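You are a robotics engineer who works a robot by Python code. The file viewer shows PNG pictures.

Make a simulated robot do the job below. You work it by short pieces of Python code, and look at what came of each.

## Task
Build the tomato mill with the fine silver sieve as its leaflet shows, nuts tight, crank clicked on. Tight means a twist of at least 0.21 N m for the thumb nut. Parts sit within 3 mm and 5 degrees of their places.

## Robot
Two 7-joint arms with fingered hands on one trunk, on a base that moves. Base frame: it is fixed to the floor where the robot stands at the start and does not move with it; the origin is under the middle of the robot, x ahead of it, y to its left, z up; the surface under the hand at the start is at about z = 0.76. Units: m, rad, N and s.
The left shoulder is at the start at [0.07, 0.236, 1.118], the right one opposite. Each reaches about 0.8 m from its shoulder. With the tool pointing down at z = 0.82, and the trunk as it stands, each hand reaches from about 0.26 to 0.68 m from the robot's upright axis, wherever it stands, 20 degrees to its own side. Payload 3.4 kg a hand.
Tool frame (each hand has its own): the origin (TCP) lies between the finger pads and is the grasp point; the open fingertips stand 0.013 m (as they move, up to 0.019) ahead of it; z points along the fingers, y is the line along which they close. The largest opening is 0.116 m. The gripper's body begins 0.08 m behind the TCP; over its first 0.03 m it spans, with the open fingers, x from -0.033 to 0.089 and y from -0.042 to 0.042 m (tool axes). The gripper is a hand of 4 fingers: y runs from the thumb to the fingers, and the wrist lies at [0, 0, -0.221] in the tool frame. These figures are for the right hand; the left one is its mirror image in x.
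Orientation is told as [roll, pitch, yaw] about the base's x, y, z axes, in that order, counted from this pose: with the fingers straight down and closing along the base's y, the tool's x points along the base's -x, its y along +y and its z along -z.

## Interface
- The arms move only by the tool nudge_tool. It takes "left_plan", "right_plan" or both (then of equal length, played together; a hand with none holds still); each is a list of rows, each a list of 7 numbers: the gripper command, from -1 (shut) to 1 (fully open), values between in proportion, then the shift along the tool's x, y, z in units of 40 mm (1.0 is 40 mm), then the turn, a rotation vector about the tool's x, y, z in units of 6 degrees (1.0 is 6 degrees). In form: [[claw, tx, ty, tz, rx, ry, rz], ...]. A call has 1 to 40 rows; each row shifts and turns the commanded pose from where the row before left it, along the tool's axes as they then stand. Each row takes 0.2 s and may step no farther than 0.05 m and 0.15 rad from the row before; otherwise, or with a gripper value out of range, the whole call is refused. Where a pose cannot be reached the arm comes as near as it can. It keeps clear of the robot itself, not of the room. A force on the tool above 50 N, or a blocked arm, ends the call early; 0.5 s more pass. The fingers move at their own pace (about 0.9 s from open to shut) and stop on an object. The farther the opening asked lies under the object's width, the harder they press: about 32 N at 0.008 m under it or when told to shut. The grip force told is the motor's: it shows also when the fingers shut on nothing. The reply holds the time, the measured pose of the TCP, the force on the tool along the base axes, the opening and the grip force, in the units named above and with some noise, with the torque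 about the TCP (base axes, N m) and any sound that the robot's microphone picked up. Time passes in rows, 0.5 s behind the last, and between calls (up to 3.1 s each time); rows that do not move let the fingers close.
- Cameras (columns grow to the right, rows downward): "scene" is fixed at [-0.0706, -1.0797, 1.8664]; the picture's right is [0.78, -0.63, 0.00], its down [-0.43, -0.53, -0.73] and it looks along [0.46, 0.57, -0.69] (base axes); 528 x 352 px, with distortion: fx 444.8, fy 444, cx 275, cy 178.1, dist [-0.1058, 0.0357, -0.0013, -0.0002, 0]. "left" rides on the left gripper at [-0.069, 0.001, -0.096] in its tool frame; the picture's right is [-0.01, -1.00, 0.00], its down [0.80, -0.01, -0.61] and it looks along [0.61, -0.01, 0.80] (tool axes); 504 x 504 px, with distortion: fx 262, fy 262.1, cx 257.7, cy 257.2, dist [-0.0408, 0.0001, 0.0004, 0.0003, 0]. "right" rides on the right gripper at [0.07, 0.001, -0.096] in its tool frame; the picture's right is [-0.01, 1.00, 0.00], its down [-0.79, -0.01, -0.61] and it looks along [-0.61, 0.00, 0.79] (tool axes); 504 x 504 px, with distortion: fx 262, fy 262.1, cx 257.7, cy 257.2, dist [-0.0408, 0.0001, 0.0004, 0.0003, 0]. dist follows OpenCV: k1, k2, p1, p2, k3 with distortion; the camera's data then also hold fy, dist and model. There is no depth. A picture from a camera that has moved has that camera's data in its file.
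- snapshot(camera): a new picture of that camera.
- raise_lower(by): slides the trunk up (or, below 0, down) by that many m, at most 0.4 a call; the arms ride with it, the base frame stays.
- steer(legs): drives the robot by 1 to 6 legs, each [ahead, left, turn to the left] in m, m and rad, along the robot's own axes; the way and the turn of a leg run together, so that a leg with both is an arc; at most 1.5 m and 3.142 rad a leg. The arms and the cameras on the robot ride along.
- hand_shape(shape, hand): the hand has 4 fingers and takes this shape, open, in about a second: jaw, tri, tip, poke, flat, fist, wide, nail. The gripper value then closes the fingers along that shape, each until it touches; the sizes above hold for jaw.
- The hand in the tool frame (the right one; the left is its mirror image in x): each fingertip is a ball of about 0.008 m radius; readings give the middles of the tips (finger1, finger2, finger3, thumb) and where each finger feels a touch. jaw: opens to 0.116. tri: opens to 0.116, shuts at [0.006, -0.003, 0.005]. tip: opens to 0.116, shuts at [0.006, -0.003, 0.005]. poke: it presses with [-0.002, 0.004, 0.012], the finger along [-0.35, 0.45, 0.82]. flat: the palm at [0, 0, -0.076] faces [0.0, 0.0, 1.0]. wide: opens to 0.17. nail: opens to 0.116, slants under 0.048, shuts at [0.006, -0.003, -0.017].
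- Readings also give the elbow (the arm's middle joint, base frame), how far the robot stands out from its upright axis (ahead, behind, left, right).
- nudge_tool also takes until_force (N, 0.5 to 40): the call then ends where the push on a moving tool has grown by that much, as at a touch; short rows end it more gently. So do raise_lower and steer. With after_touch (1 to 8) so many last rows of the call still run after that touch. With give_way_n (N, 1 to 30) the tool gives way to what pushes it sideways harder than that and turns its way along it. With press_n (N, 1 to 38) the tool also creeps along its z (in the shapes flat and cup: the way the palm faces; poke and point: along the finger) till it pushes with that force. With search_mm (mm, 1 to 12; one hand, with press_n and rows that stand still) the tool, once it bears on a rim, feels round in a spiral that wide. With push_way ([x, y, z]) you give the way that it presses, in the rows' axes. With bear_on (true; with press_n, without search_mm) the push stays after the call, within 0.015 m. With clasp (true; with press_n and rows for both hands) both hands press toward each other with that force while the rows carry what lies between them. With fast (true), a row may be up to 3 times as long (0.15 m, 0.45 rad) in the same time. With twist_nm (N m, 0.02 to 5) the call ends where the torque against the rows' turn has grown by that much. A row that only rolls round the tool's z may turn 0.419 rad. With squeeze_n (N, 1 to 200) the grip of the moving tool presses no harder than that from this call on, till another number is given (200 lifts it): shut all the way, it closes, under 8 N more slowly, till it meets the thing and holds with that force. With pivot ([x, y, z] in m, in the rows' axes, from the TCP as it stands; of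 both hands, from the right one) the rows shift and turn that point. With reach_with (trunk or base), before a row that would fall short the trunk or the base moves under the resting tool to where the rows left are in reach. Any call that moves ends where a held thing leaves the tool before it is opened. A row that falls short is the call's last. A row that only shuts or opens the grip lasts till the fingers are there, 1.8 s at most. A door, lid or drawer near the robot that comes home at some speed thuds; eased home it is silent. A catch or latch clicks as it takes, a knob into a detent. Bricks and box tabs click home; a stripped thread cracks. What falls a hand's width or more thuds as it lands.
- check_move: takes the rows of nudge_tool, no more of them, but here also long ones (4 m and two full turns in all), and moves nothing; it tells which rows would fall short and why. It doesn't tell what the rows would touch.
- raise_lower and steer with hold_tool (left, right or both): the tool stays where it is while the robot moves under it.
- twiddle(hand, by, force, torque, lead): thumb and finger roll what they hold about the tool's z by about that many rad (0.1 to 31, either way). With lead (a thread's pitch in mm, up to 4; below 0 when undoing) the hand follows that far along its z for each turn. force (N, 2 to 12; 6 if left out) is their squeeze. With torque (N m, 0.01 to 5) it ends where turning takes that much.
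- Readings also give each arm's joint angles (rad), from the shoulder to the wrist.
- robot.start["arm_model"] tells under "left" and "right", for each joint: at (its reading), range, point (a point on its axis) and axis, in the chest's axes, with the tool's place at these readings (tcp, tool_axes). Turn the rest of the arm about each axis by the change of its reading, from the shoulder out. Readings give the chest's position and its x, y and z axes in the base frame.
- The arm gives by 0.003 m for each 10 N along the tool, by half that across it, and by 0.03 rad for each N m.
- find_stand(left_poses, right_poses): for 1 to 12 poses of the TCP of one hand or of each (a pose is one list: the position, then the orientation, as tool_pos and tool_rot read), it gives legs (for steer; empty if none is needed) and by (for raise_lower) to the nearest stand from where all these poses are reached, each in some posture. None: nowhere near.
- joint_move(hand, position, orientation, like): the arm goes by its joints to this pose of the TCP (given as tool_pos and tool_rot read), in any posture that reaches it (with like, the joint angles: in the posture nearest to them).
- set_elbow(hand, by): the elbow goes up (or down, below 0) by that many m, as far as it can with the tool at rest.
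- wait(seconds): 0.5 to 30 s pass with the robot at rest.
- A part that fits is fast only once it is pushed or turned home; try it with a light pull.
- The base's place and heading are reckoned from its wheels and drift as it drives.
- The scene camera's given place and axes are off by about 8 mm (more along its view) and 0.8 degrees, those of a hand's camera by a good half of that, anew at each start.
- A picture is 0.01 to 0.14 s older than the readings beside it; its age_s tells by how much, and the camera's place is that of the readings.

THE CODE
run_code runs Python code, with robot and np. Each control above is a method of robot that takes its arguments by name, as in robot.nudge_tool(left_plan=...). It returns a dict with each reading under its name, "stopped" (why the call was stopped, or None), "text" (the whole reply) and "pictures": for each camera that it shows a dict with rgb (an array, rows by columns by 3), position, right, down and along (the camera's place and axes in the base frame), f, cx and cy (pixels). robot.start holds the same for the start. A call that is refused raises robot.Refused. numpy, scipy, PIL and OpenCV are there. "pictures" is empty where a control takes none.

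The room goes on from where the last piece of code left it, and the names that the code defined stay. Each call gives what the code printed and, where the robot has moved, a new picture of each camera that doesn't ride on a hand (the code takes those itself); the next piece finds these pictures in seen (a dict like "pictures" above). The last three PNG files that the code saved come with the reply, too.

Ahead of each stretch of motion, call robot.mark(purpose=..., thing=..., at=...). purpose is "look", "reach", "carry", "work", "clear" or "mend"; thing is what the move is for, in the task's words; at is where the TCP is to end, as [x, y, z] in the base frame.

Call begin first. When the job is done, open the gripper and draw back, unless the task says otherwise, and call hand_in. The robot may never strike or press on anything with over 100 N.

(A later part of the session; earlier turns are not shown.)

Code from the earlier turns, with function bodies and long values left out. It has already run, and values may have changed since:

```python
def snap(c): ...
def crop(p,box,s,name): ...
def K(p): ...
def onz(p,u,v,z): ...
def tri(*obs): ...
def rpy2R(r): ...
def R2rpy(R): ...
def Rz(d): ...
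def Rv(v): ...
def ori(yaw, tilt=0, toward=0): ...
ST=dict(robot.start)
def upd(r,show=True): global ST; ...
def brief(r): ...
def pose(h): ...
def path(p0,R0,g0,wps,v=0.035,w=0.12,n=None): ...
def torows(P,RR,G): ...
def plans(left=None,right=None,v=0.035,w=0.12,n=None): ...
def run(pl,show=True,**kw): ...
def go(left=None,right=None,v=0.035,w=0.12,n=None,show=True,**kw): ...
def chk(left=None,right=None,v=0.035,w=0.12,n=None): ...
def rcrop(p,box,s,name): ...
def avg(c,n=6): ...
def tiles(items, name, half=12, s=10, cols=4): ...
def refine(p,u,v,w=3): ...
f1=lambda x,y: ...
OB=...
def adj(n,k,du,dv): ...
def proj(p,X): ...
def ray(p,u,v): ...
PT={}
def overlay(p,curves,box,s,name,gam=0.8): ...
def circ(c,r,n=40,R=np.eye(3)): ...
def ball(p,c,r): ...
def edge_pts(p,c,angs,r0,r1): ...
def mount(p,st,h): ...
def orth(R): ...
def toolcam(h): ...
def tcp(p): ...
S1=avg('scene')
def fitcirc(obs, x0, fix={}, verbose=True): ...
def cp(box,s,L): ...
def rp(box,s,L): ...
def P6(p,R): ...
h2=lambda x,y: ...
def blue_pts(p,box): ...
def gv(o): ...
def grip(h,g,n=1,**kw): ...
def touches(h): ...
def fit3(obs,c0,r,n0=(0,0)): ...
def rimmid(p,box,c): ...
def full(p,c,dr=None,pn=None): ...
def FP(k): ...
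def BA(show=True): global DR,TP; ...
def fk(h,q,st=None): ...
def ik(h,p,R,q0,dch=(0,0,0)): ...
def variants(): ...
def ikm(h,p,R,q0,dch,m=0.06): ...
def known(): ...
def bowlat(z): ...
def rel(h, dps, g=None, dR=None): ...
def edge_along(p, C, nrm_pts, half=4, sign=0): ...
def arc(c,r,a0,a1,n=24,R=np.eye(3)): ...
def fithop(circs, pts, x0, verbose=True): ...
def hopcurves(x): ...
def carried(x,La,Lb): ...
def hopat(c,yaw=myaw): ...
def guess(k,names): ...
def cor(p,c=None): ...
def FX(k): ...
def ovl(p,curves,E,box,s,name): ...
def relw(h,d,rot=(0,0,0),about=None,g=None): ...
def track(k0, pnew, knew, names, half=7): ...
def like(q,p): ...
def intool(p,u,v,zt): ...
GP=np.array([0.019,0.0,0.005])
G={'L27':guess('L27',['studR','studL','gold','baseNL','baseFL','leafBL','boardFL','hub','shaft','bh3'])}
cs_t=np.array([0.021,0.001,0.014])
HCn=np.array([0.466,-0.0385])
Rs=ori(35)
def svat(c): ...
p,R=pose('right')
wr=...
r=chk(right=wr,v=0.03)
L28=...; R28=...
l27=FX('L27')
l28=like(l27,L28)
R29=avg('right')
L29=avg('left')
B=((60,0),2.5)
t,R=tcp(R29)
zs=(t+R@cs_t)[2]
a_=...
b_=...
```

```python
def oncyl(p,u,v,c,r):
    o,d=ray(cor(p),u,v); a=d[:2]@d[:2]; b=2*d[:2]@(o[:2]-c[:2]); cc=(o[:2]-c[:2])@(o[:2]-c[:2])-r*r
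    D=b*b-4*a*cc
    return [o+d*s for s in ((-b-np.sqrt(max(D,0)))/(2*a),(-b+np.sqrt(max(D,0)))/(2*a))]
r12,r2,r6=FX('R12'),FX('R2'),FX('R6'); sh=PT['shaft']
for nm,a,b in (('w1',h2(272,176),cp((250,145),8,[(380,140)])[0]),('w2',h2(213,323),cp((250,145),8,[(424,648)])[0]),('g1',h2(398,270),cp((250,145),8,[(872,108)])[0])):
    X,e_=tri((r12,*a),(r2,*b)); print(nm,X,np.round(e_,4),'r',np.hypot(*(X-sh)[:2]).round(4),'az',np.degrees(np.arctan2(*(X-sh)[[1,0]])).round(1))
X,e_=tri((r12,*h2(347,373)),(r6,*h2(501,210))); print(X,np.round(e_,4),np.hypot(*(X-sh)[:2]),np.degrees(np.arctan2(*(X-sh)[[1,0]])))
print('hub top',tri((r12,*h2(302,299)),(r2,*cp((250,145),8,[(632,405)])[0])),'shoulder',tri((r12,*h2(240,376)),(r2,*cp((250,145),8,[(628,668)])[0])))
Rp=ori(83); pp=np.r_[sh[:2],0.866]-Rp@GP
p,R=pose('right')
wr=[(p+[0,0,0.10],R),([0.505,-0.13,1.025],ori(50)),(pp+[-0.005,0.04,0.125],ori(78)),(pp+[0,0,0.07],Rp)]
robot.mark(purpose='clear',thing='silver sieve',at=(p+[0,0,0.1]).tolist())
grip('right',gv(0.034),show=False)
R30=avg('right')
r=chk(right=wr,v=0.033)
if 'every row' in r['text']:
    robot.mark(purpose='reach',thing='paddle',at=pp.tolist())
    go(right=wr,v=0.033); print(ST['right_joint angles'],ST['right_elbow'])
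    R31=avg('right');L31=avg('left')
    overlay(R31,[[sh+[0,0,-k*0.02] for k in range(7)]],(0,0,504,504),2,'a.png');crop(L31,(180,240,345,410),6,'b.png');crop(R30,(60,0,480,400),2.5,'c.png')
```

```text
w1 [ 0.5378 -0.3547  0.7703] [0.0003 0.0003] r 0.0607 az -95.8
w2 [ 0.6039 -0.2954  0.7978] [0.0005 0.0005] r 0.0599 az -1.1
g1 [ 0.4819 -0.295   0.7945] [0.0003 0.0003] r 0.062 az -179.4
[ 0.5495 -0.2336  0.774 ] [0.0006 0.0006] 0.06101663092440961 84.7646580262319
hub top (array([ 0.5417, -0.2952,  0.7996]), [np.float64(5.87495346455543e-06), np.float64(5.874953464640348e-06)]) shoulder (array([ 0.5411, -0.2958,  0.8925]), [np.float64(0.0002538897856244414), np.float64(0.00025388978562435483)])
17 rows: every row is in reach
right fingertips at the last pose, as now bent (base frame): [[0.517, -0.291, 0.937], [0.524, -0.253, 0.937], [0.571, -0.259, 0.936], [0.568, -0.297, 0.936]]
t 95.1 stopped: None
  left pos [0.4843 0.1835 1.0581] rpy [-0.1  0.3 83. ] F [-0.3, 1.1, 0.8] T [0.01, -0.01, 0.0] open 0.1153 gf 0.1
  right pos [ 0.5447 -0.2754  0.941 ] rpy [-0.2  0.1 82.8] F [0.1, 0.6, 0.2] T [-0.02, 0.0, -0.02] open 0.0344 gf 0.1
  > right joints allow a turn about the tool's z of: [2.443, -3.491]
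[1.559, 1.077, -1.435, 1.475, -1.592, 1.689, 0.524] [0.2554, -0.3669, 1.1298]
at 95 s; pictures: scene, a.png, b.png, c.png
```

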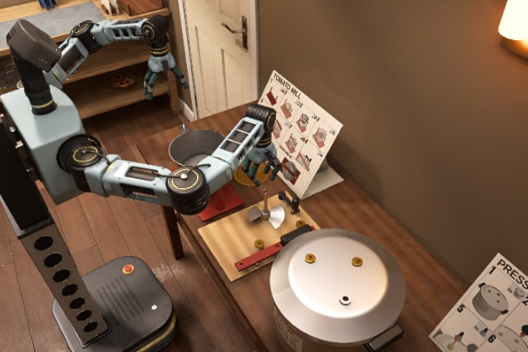

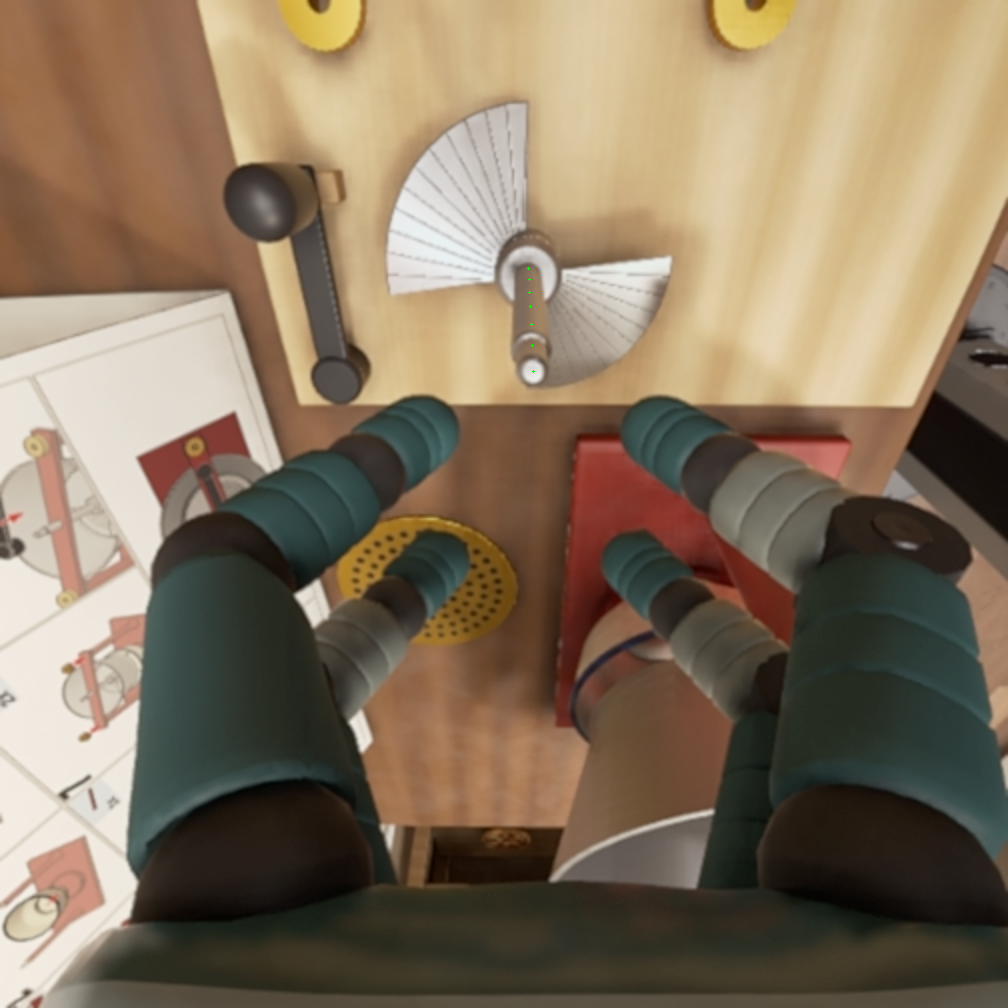

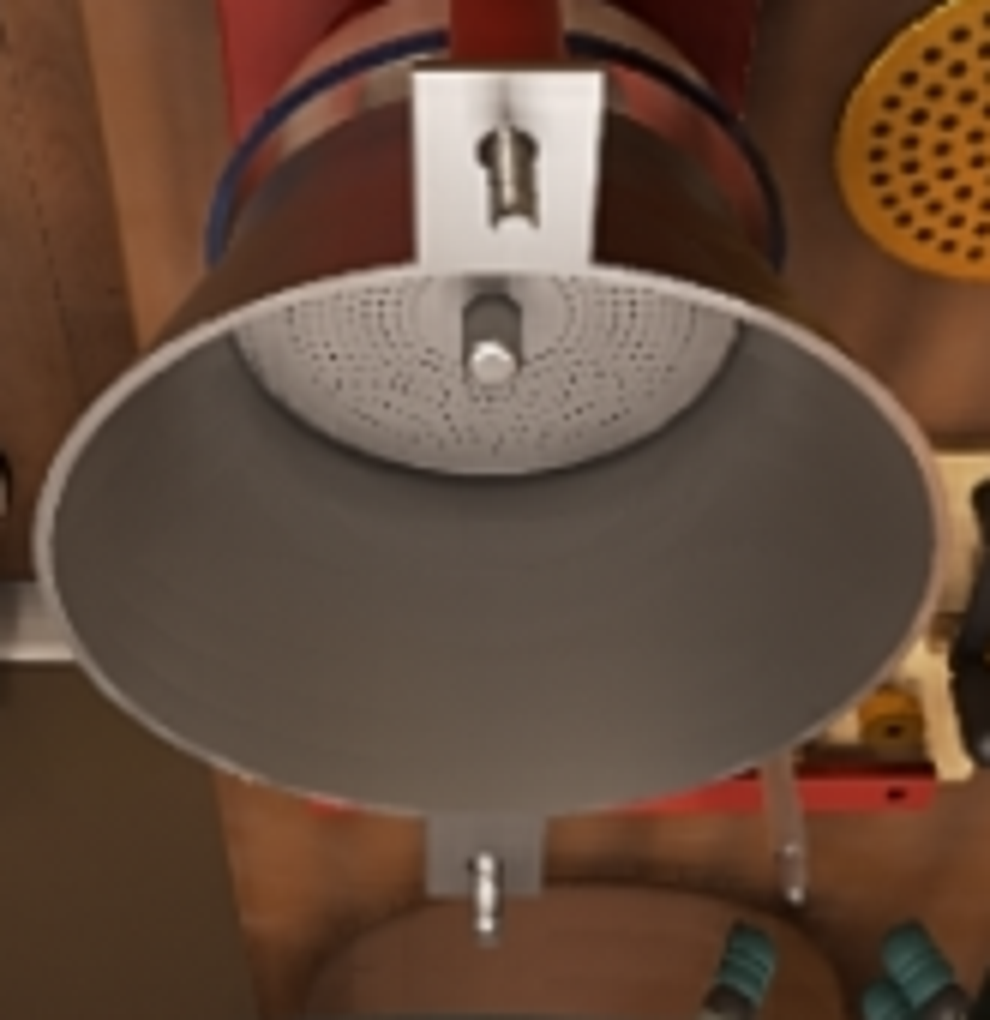

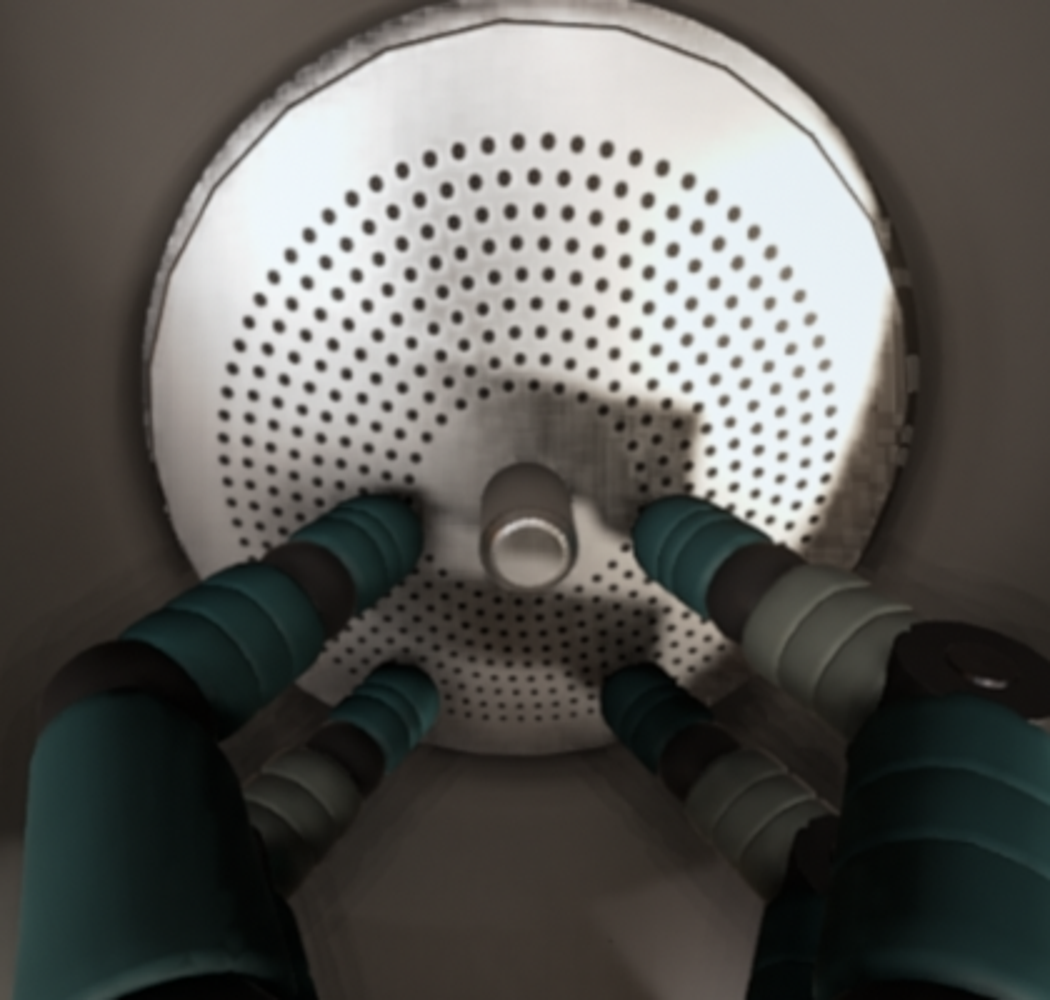

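```python
t,R=tcp(R31)
tiles([(R31,266.2,185.2,'top'),(R31,263.8,136.5,'hub')],'b.png',half=20,s=10,cols=2)
a_=onz(cor(R31),266.2,185.2,0.902); b_=onz(cor(R31),263.8,136.5,0.7996); print(a_,b_,t)
s_=a_*0.65+b_*0.35
d=np.r_[s_[:2],0.868]-(t+R@GP); print(d)
p,R=pose('right')
go(right=[(p+d*[1,1,0.4],R),(p+d,R,gv(0.028))],v=0.022)
R32=avg('right'); t,R=tcp(R32)
overlay(R32,[[t+R@[0.019,0,z] for z in np.arange(-0.03,0.1,0.005)]],(150,60,390,340),4,'a.png')
```

```text
[ 0.5439 -0.2943  0.902 ] [ 0.544  -0.2961  0.7996] [ 0.5455 -0.2753  0.9412]
[ 0.0008 -0.0007 -0.0682]
t 96.8 stopped: None
  left pos [0.4843 0.1834 1.0581] rpy [-0.1  0.3 83. ] F [-0.4, -0.8, -0.1] T [0.0, 0.03, -0.02] open 0.1153 gf 0.1
  right pos [ 0.5464 -0.2767  0.8723] rpy [-0.2  0.1 82.8] F [0.4, -0.2, 0.7] T [-0.04, -0.01, 0.02] open 0.0275 gf 0.1
  > right joints allow a turn about the tool's z of: [2.443, -3.491]
at 97 s; pictures: scene, b.png, a.png
```

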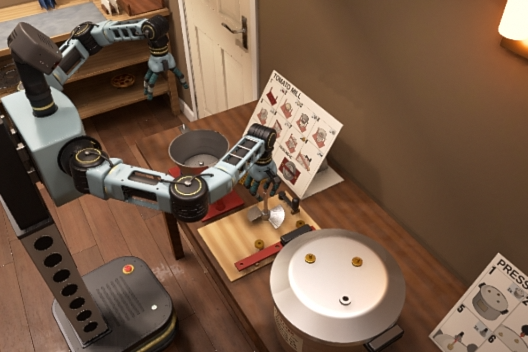

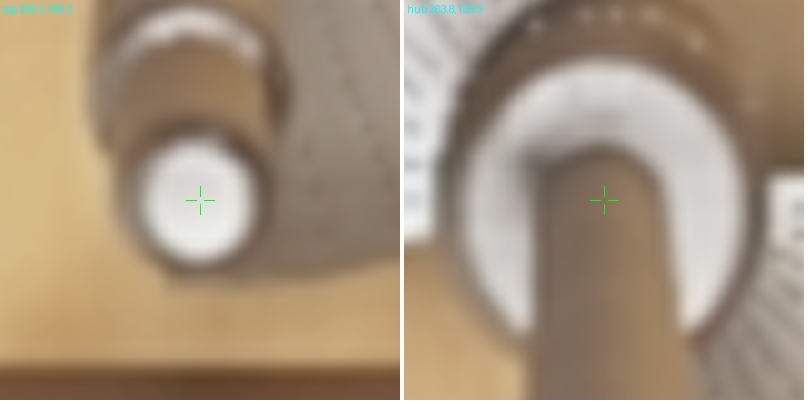

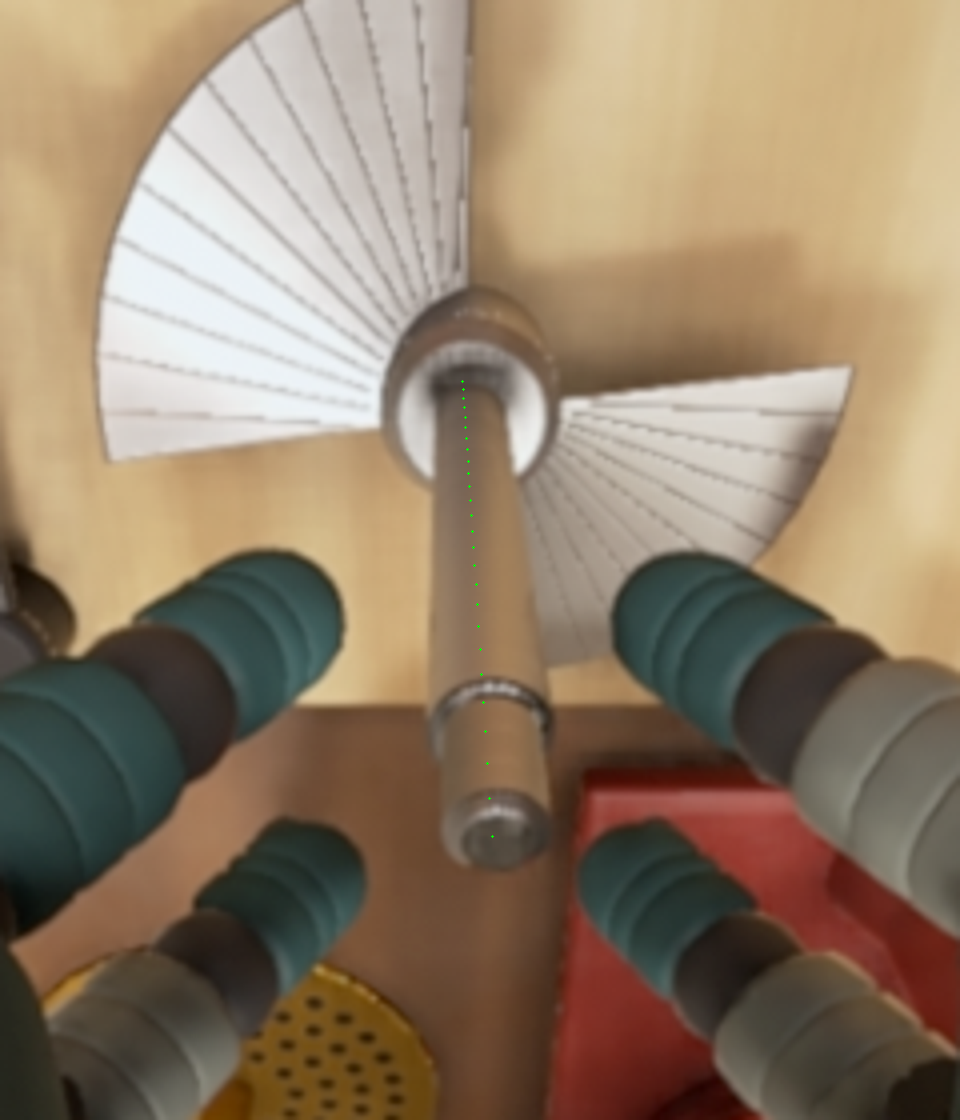

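```python
grip('right',-1,n=3,squeeze_n=20); print(touches('right'))
p,R=pose('right')
robot.mark(purpose='carry',thing='paddle',at=(p+[0,0,0.05]).tolist())
go(right=[(p+[0,0,0.05],R)],v=0.018); print(touches('right'))
R33=avg('right'); t,R=tcp(R33)
overlay(R33,[[t+R@[0.019,0,z] for z in np.arange(-0.03,0.1,0.005)]],(150,40,390,320),4,'a.png')
```

```text
t 99.5 stopped: None
  left pos [0.4844 0.1833 1.0581] rpy [-0.1  0.2 83. ] F [0.2, 0.0, 0.2] T [0.01, 0.02, -0.01] open 0.1153 gf 0.1
  right pos [ 0.5465 -0.2767  0.872 ] rpy [-0.2 -0.1 82.8] F [-0.2, -0.3, 0.3] T [0.03, -0.02, 0.0] open 0.0041 gf 20.4
  > right joints allow a turn about the tool's z of: [2.443, -3.491]
['right_fingertips: [[0.0191, 0.013, 0.0032], [-0.0188, 0.0061, 0.0037], [-0.0186, -0.0038, 0.004], [0.0188, -0.0096, 0.004]]', 'right_touch: [[0.018, 0.0081, 0.0044], -, -, [0.0177, -0.0043, 0.0036]]']
t 101.2 stopped: None
  left pos [0.4844 0.1833 1.0581] rpy [-0.1  0.2 83. ] F [-0.3, 0.0, -0.8] T [0.02, -0.01, -0.02] open 0.1153 gf 0.0
  right pos [ 0.5454 -0.2751  0.9232] rpy [-0.1  0.1 82.9] F [-1.4, -0.5, -2.0] T [0.04, -0.02, 0.01] open 0.0041 gf 19.6
  > right joints allow a turn about the tool's z of: [2.443, -3.491]
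['right_fingertips: [[0.0191, 0.013, 0.0032], [-0.0188, 0.0061, 0.0037], [-0.0186, -0.0038, 0.004], [0.0188, -0.0096, 0.004]]', 'right_touch: [[0.0175, 0.0077, 0.004], -, -, [0.0179, -0.0044, 0.0042]]']
at 101 s; pictures: scene, a.png
```

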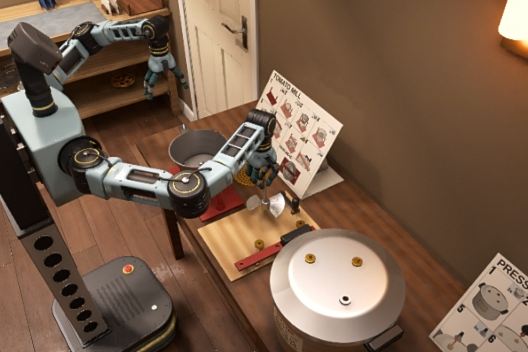

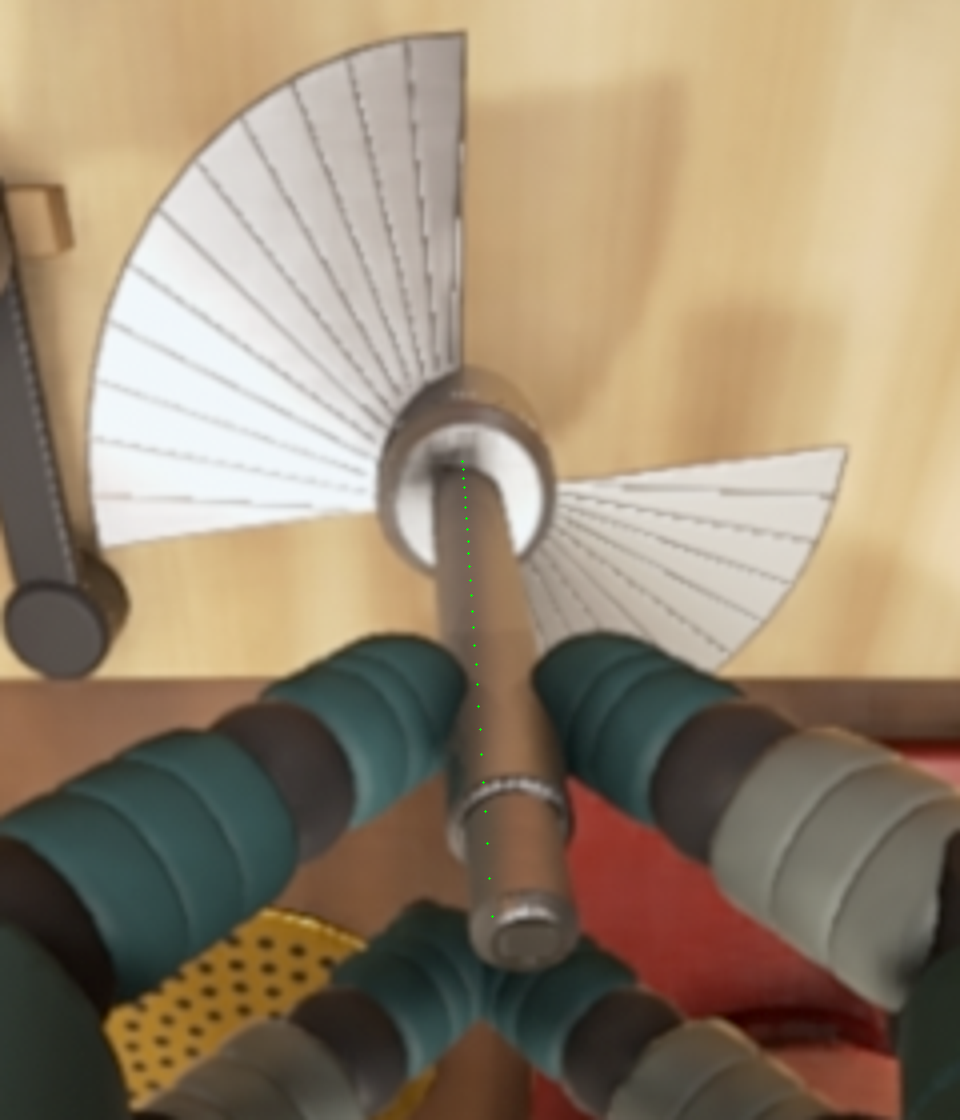

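```python
B=((150,40),4)
pt_=intool(R33,*cp(*B,[(525,940)])[0],-0.030); ph_=intool(R33,*cp(*B,[(467,498)])[0],0.0724); print(pt_,ph_)
pax=(ph_-pt_)/np.linalg.norm(ph_-pt_); pb_=ph_+pax*0.0305
print(track('L27',L31,'L31',['gold','baseNL','leafBL','boardFL']))
kuv=cp((180,240),6,[(491.5,359)])[0]; print(onz(like(l27,L31),*kuv,0.881))
KN=np.array([0.4660,-0.0390,0.881])
def align(R,a,b):
    v=np.cross(R@a,b); return Rv(v/np.linalg.norm(v)*np.arcsin(np.linalg.norm(v)))@R
Rq=align(ori(83),pax,np.array([0,0,-1.]))
def padat(c): return np.array(c)-Rq@pb_
p,R=pose('right')
wr=[(padat([0.54,-0.275,0.95]),Rq),(padat([0.52,-0.17,0.988]),Rq),(padat([KN[0]+0.004,KN[1]-0.012,0.975]),Rq),(padat([KN[0],KN[1],0.93]),Rq),(padat(KN+[0,0,0.010]),Rq)]
r=chk(right=wr,v=0.025)
if 'every row' in r['text']:
    robot.mark(purpose='carry',thing='paddle',at=padat(KN-[0,0,0.017]).tolist())
    go(right=wr,v=0.025); print(ST['right_joint angles'])
    R34=avg('right');L34=avg('left')
    overlay(R34,[circ(KN-[0,0,.017],.0655)],(130,20,410,330),3.5,'a.png');crop(L34,(200,270,325,410),8,'b.png')
```

```text
[ 0.0166  0.0027 -0.03  ] [0.0197 0.0002 0.0724]
[[-0.0146  0.0228]
 [-0.0161  0.2155]
 [ 0.0292 -0.0736]
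 [-0.1716  0.03  ]]
[ 0.4661 -0.0378  0.881 ]
24 rows: every row is in reach
right fingertips at the last pose, as now bent (base frame): [[0.456, -0.039, 0.989], [0.467, -0.002, 0.99], [0.477, -0.004, 0.99], [0.477, -0.042, 0.989]]
t 106.9 stopped: None
  left pos [0.4842 0.1858 1.0576] rpy [-0.1  0.3 83. ] F [-0.7, 1.2, 0.5] T [0.0, -0.01, 0.01] open 0.1153 gf 0.0
  right pos [ 0.4711 -0.0223  0.9945] rpy [ 1.3 -1.4 82.8] F [-0.4, -0.2, -1.4] T [0.05, 0.0, -0.01] open 0.0037 gf 20.1
  > right joints allow a turn about the tool's z of: [1.745, -4.189]
[1.883, 0.684, -1.634, 1.806, -1.279, 1.628, 1.255]
at 107 s; pictures: scene, a.png, b.png
```

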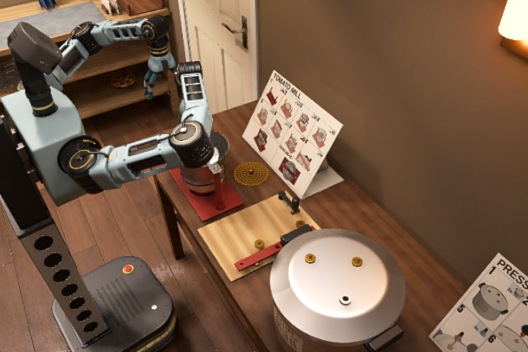

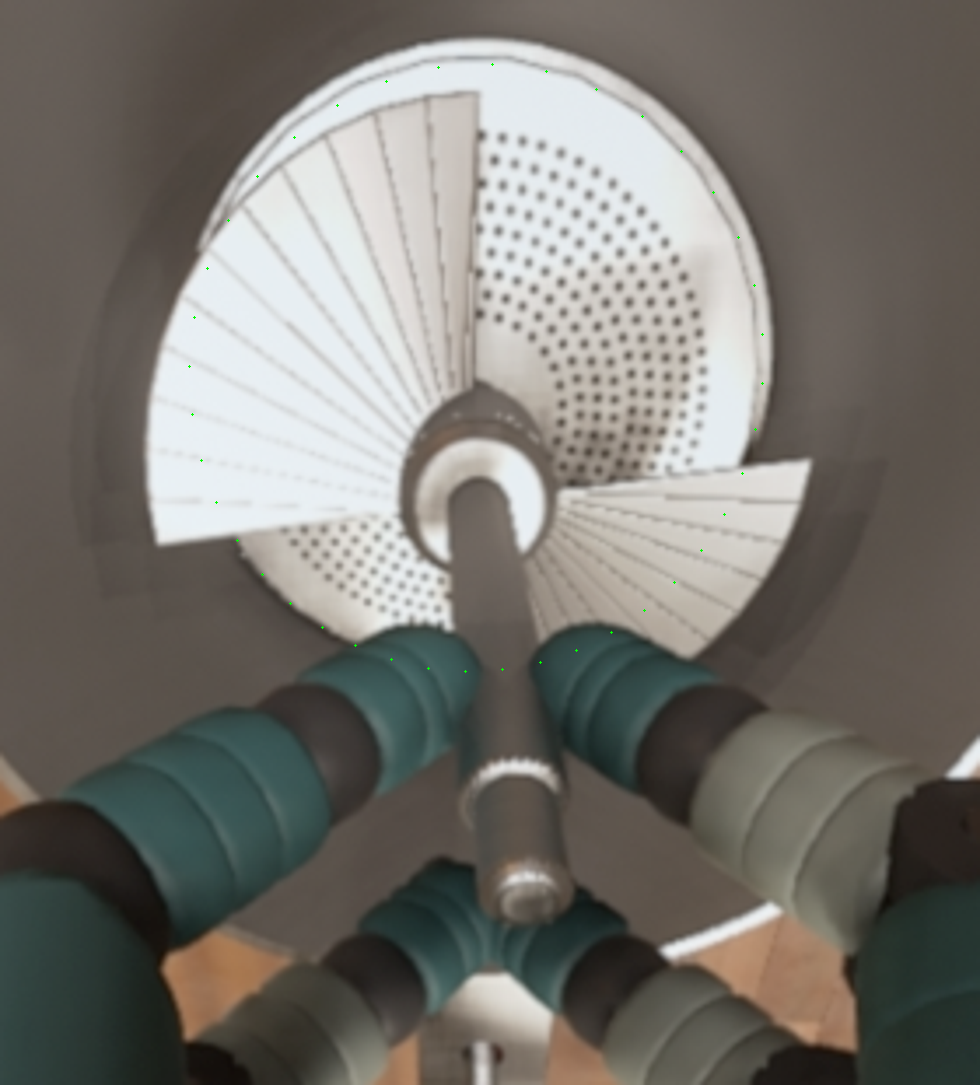

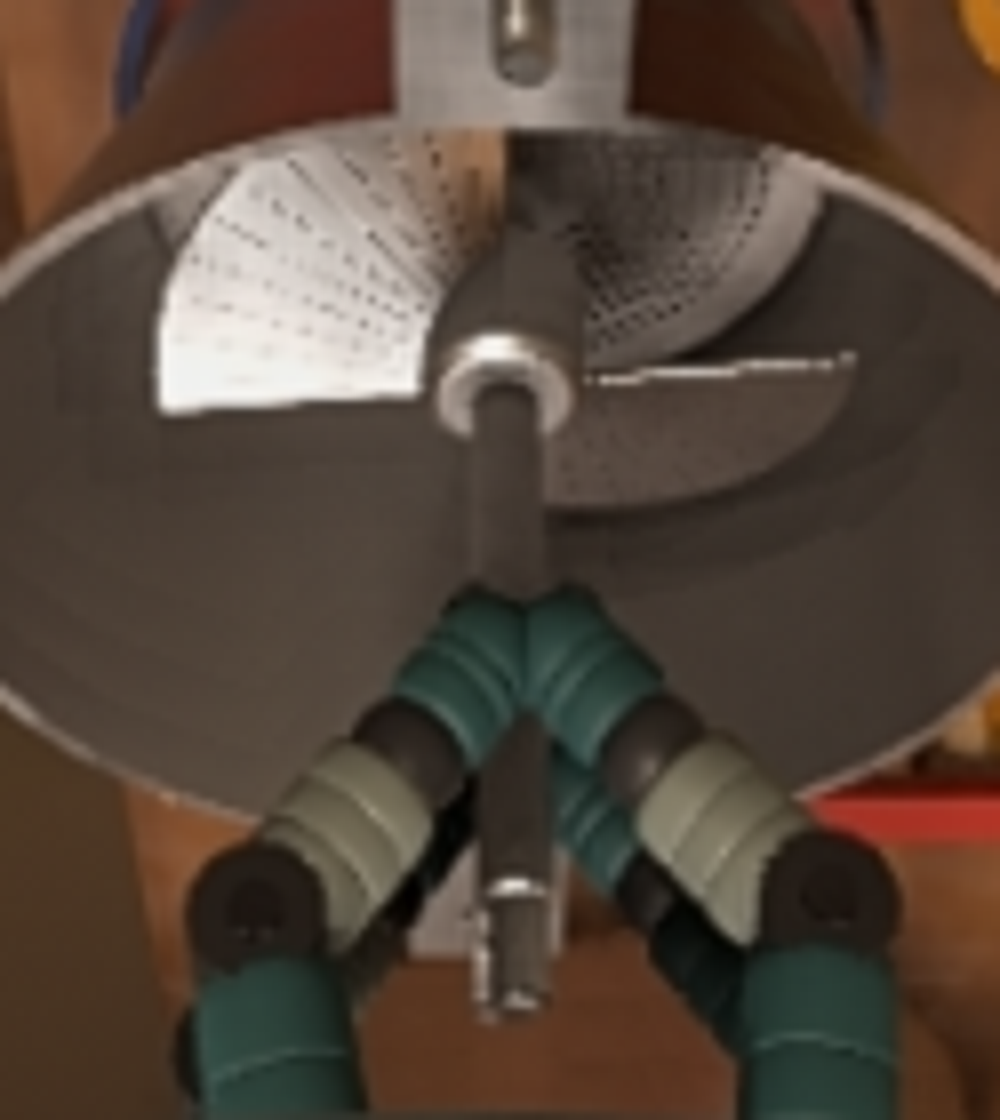

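```python
B=((130,20),3.5)
t,R=tcp(R34)
sE=cp(*B,[(215,232),(250,170),(300,118),(385,72),(465,57),(545,68),(622,105),(685,160),(730,222),(755,290),(762,360),(755,425),(240,545),(275,595),(340,637)])
for fx in ({3:.0655},{2:.864}): s_=fitcirc([(R34,sE)],[*KN[:2],.864,.0655],fx)
ph2=intool(R34,*cp(*B,[(479,503)])[0],0.0724); pt2=intool(R34,*cp(*B,[(527,901)])[0],-0.030); print(ph2,pt2)
hb=t+R@(ph2+(ph2-pt2)*0.0305/0.1024); print('hub bottom',hb,'top',t+R@pt2)
print(track('L27',L34,'L34',['gold','baseNL','leafBL','boardFL']))
l34=like(l27,L34); B=((200,270),8)
print('hub top by left',onz(l34,*cp(*B,[(506,402)])[0],(t+R@ph2)[2]),'shaft top',onz(l34,*cp(*B,[(518,1000)])[0],(t+R@pt2)[2]),'knob',onz(l34,*kuv,0.881))
```

```text
[ 0.4669 -0.0401  0.8649  0.0655] rms mm 0.46
[ 0.4669 -0.0398  0.864   0.0658] rms mm 0.47
[0.0202 0.0003 0.0724] [ 0.0155  0.0026 -0.03  ]
hub bottom [ 0.4678 -0.0406  0.8914] top [ 0.4677 -0.0378  1.0244]
[[-0.2047  0.231 ]
 [-0.0206  0.6921]
 [-0.1082  0.4611]
 [-0.1379  0.0643]]
hub top by left [ 0.4675 -0.0356  0.9219] shaft top [ 0.4668 -0.0365  1.0244] knob [ 0.4661 -0.0378  0.881 ]
at 107 s; pictures: none, as the robot has not moved
```

```python
z0=pose('right')[0][2]
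run(rel('right',[[-0.0007,0,-0.003],[-0.0006,0,-0.003]]+[[0,0,-0.003]]*10),until_force=3)
print('sunk',z0-pose('right')[0][2])
R35=avg('right');L35=avg('left')
crop(R35,(130,20,410,330),3.5,'a.png');crop(L35,(200,270,325,410),8,'b.png')
```

```text
t 109.7 stopped: stopped in row 12 (right hand): the force on the tool changed by as much as was asked; the commanded pose now lies on the row's line, as far along as the tool got
  left pos [0.4845 0.1857 1.0573] rpy [-0.1  0.3 83. ] F [1.0, -0.5, -0.3] T [-0.02, 0.0, -0.01] open 0.1153 gf 0.0
  right pos [ 0.471  -0.0231  0.9667] rpy [ 1.3 -1.3 82.8] F [-0.2, 0.3, 0.3] T [0.0, -0.01, 0.02] open 0.0041 gf 19.5
  > right joints allow a turn about the tool's z of: [1.745, -4.189]
  > stopped in row 12 (right hand): the force on the tool changed by as much as was asked; the commanded pose now lies on the row's line, as far along as the tool got
sunk 0.027800000000000047
at 110 s; pictures: scene, a.png, b.png
```

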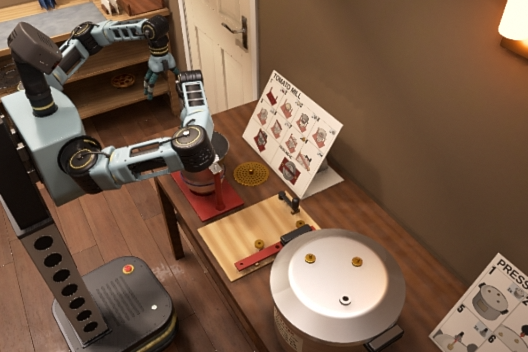

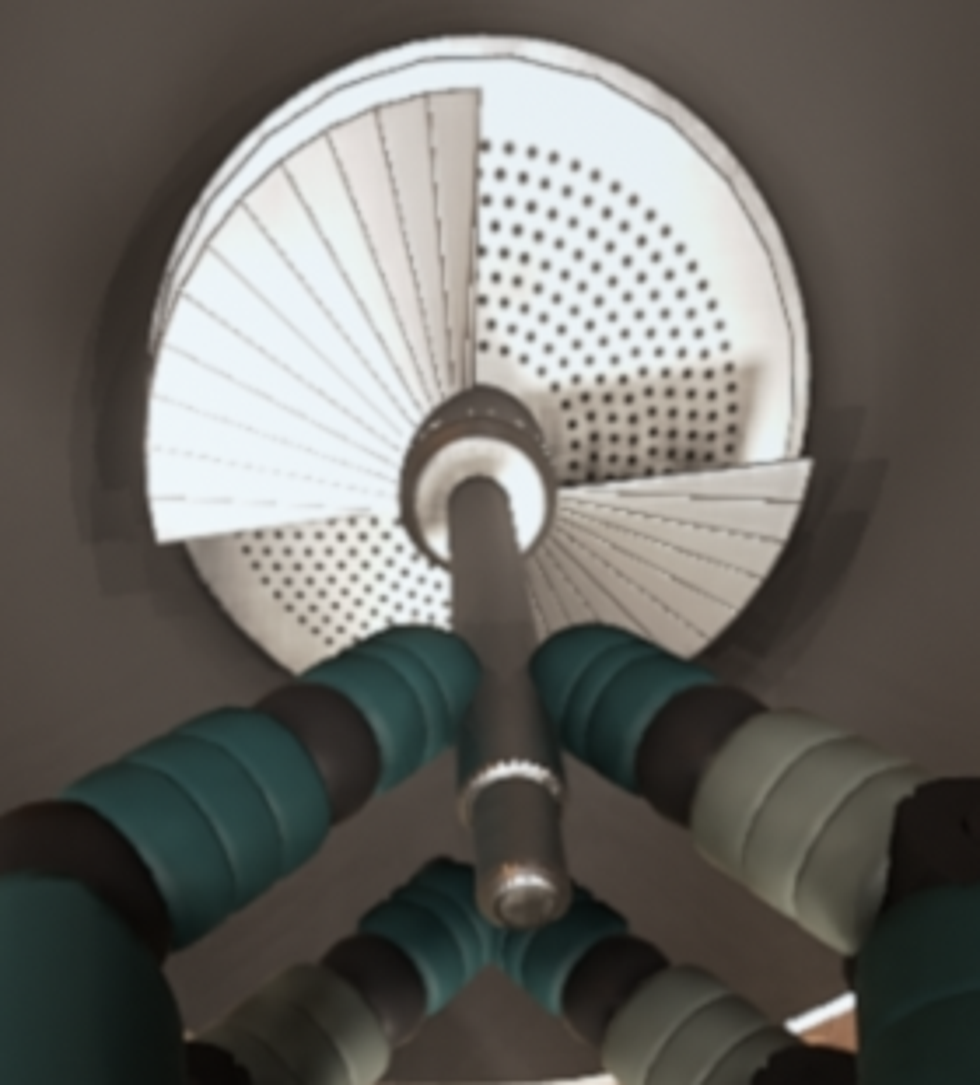

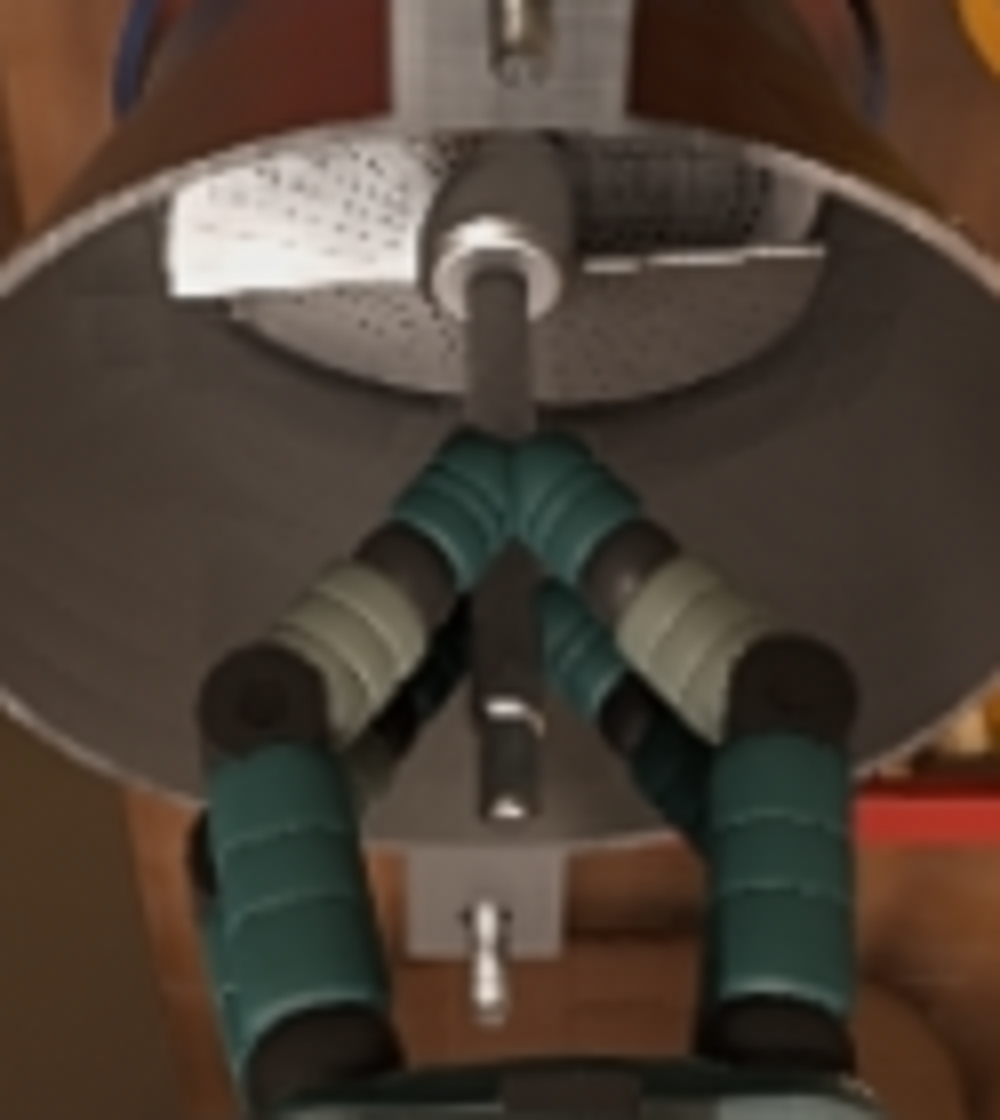

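```python
print('handle',tri((cor(S1),*cp((250,200),6,[(345,146)])[0]),(r2,*h2(205,160))))
bc=(PT['bh1']+PT['bh3'])/2; d=PT['bh3']-PT['bh1']; byaw=np.degrees(np.arctan2(d[1],d[0])); print(bc,PT['bh2'],byaw)
Rb=ori(byaw+180); pb=np.r_[bc[:2],0.790]
p,R=pose('right')
wr=[(p+[0,0,0.06],R),([0.478,-0.12,1.04],ori(100)),([0.486,-0.33,1.0],ori(150),gv(0.052)),(pb+[0,0.003,0.14],Rb),(pb+[0,0,0.07],Rb)]
robot.mark(purpose='clear',thing='paddle',at=(p+[0,0,0.06]).tolist())
grip('right',gv(0.034),show=False)
R36=avg('right')
r=chk(right=wr,v=0.035)
if 'every row' in r['text']:
    robot.mark(purpose='reach',thing='bridge',at=pb.tolist())
    go(right=wr,v=0.035); print(ST['right_joint angles'],ST['right_elbow'])
    R37=avg('right');L37=avg('left');S37=avg('scene')
    overlay(R37,[[PT['bh1'],PT['bh2'],PT['bh3'],PT['nut1']]],(0,0,504,504),2,'a.png');crop(L37,(200,250,325,410),7,'b.png');crop(R36,(130,20,410,330),3,'c.png')
```

```text
handle (array([ 0.5084, -0.523 ,  0.9629]), [np.float64(0.0005756532138831339), np.float64(0.0005756532138832057)])
[ 0.4856 -0.4261  0.7901] [ 0.4857 -0.4264  0.7901] -7.168885722032023
22 rows: every row is in reach
right fingertips at the last pose, as now bent (base frame): [[0.5, -0.452, 0.854], [0.463, -0.448, 0.854], [0.469, -0.398, 0.854], [0.506, -0.403, 0.853]]
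t 116.6 stopped: None
  left pos [0.485  0.1841 1.0588] rpy [-0.1  0.2 83. ] F [0.8, 0.2, 0.3] T [0.0, -0.01, -0.03] open 0.1153 gf 0.0
  right pos [ 0.4841 -0.4237  0.8583] rpy [ -0.1   0.1 172.6] F [0.0, -0.1, 0.0] T [-0.03, -0.01, 0.0] open 0.0519 gf 0.1
  > right joints allow a turn about the tool's z of: [4.363, -1.571]
[1.616, 1.372, -1.74, 1.386, -1.536, 1.445, -1.428] [0.1786, -0.4013, 1.1171]
at 117 s; pictures: scene, a.png, b.png, c.png
```

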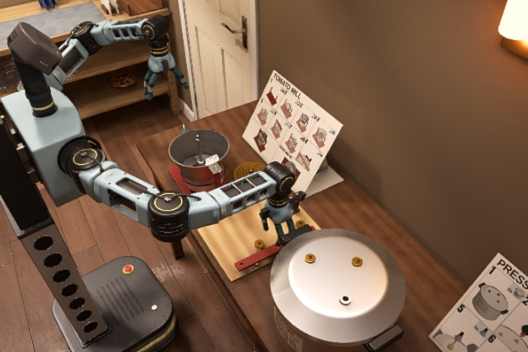

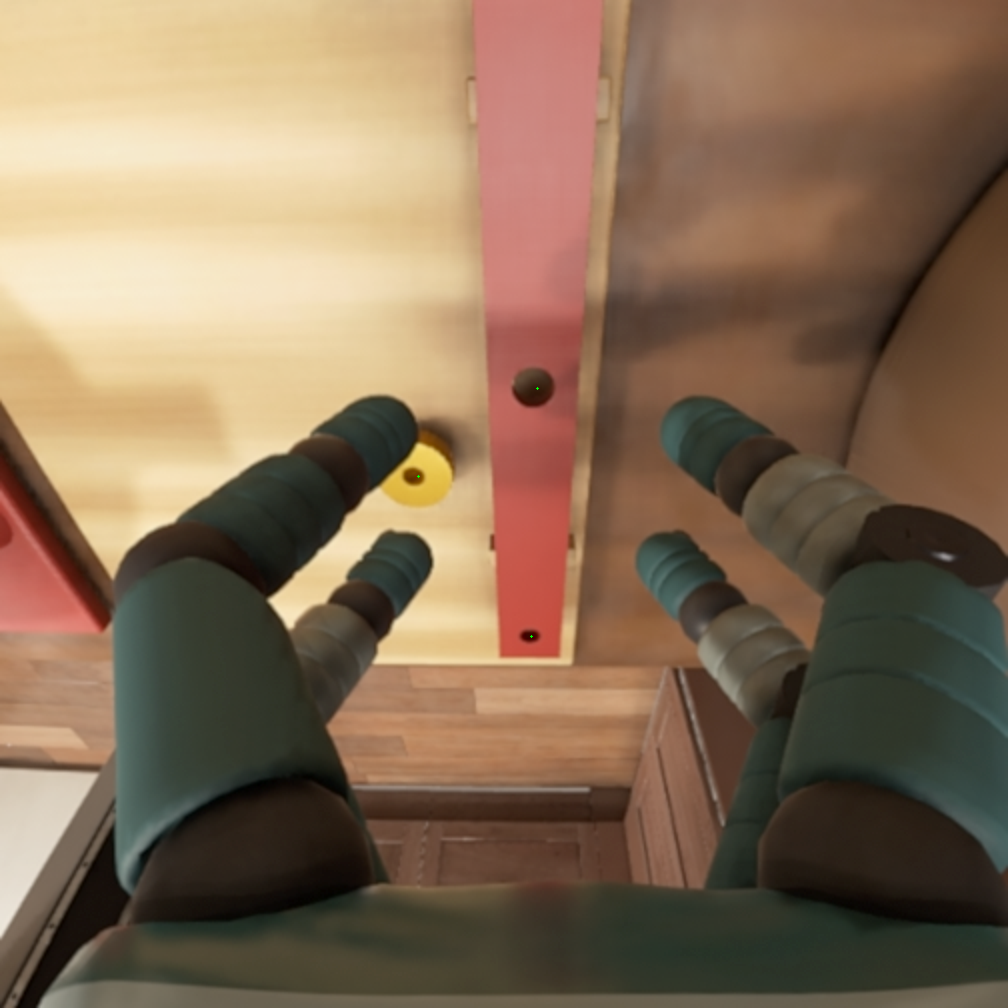

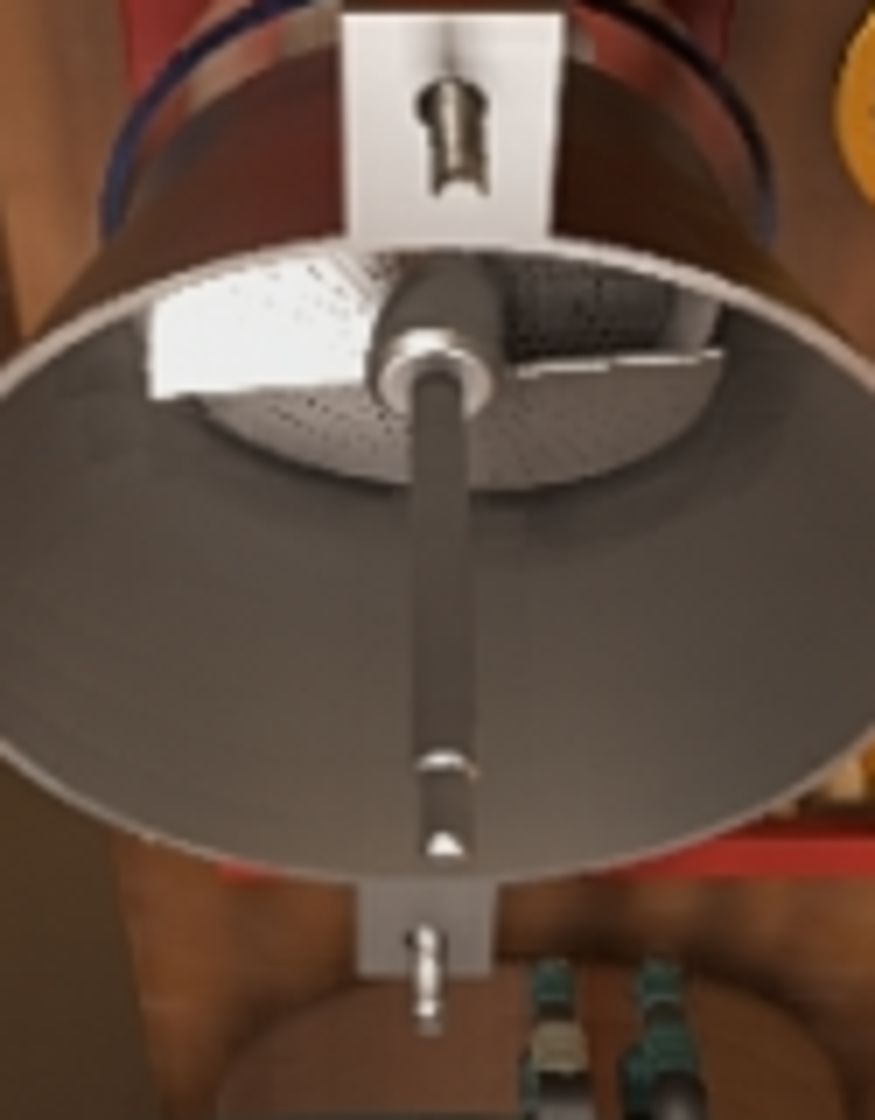

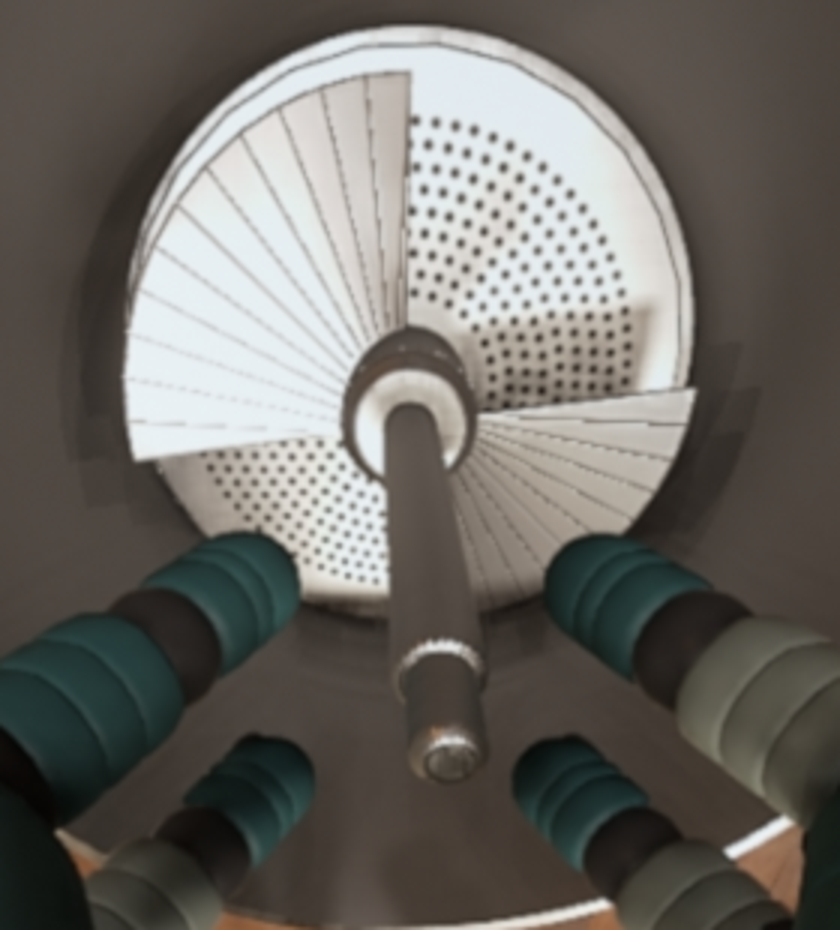

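```python
t,R=tcp(R37)
h2_=onz(cor(R37),*h2(533.5,387),0.790); h1_=onz(cor(R37),*h2(529.5,635.5),0.790); print(h2_,h1_,np.linalg.norm(h2_-h1_))
d=h2_-h1_; byaw=np.degrees(np.arctan2(d[1],d[0])); u_=d/np.linalg.norm(d)
tg=h2_+u_*0.003; tg[2]=0.7892
p,Rr=pose('right'); Rn=ori(byaw+180)@R.T@Rr
go(right=[(p+(tg-t)*[1,1,0.4],Rn,gv(0.043)),(p+tg-t,Rn,gv(0.042))],v=0.022); print(touches('right'))
R38=avg('right'); crop(R38,(140,130,400,420),3.5,'a.png'); print(tcp(R38)[0])
```

```text
[ 0.4864 -0.4251  0.79  ] [ 0.3621 -0.4095  0.79  ] 0.12528264444062362
t 118.1 stopped: None
  left pos [0.485  0.1842 1.0589] rpy [-0.1  0.2 83. ] F [0.7, -0.3, -0.5] T [0.02, -0.01, -0.01] open 0.1153 gf 0.1
  right pos [ 0.4891 -0.4253  0.7887] rpy [ -0.2  -0.1 172.6] F [0.8, 0.7, 0.5] T [-0.04, 0.03, -0.03] open 0.0399 gf 0.1
  > right joints allow a turn about the tool's z of: [4.363, -1.571]
['right_fingertips: [[0.0186, 0.029, 0.0055], [-0.0194, 0.029, 0.005], [-0.0188, -0.0294, 0.0044], [0.0189, -0.0295, 0.0045]]']
[ 0.4879 -0.4251  0.789 ]
at 118 s; pictures: scene, a.png
```

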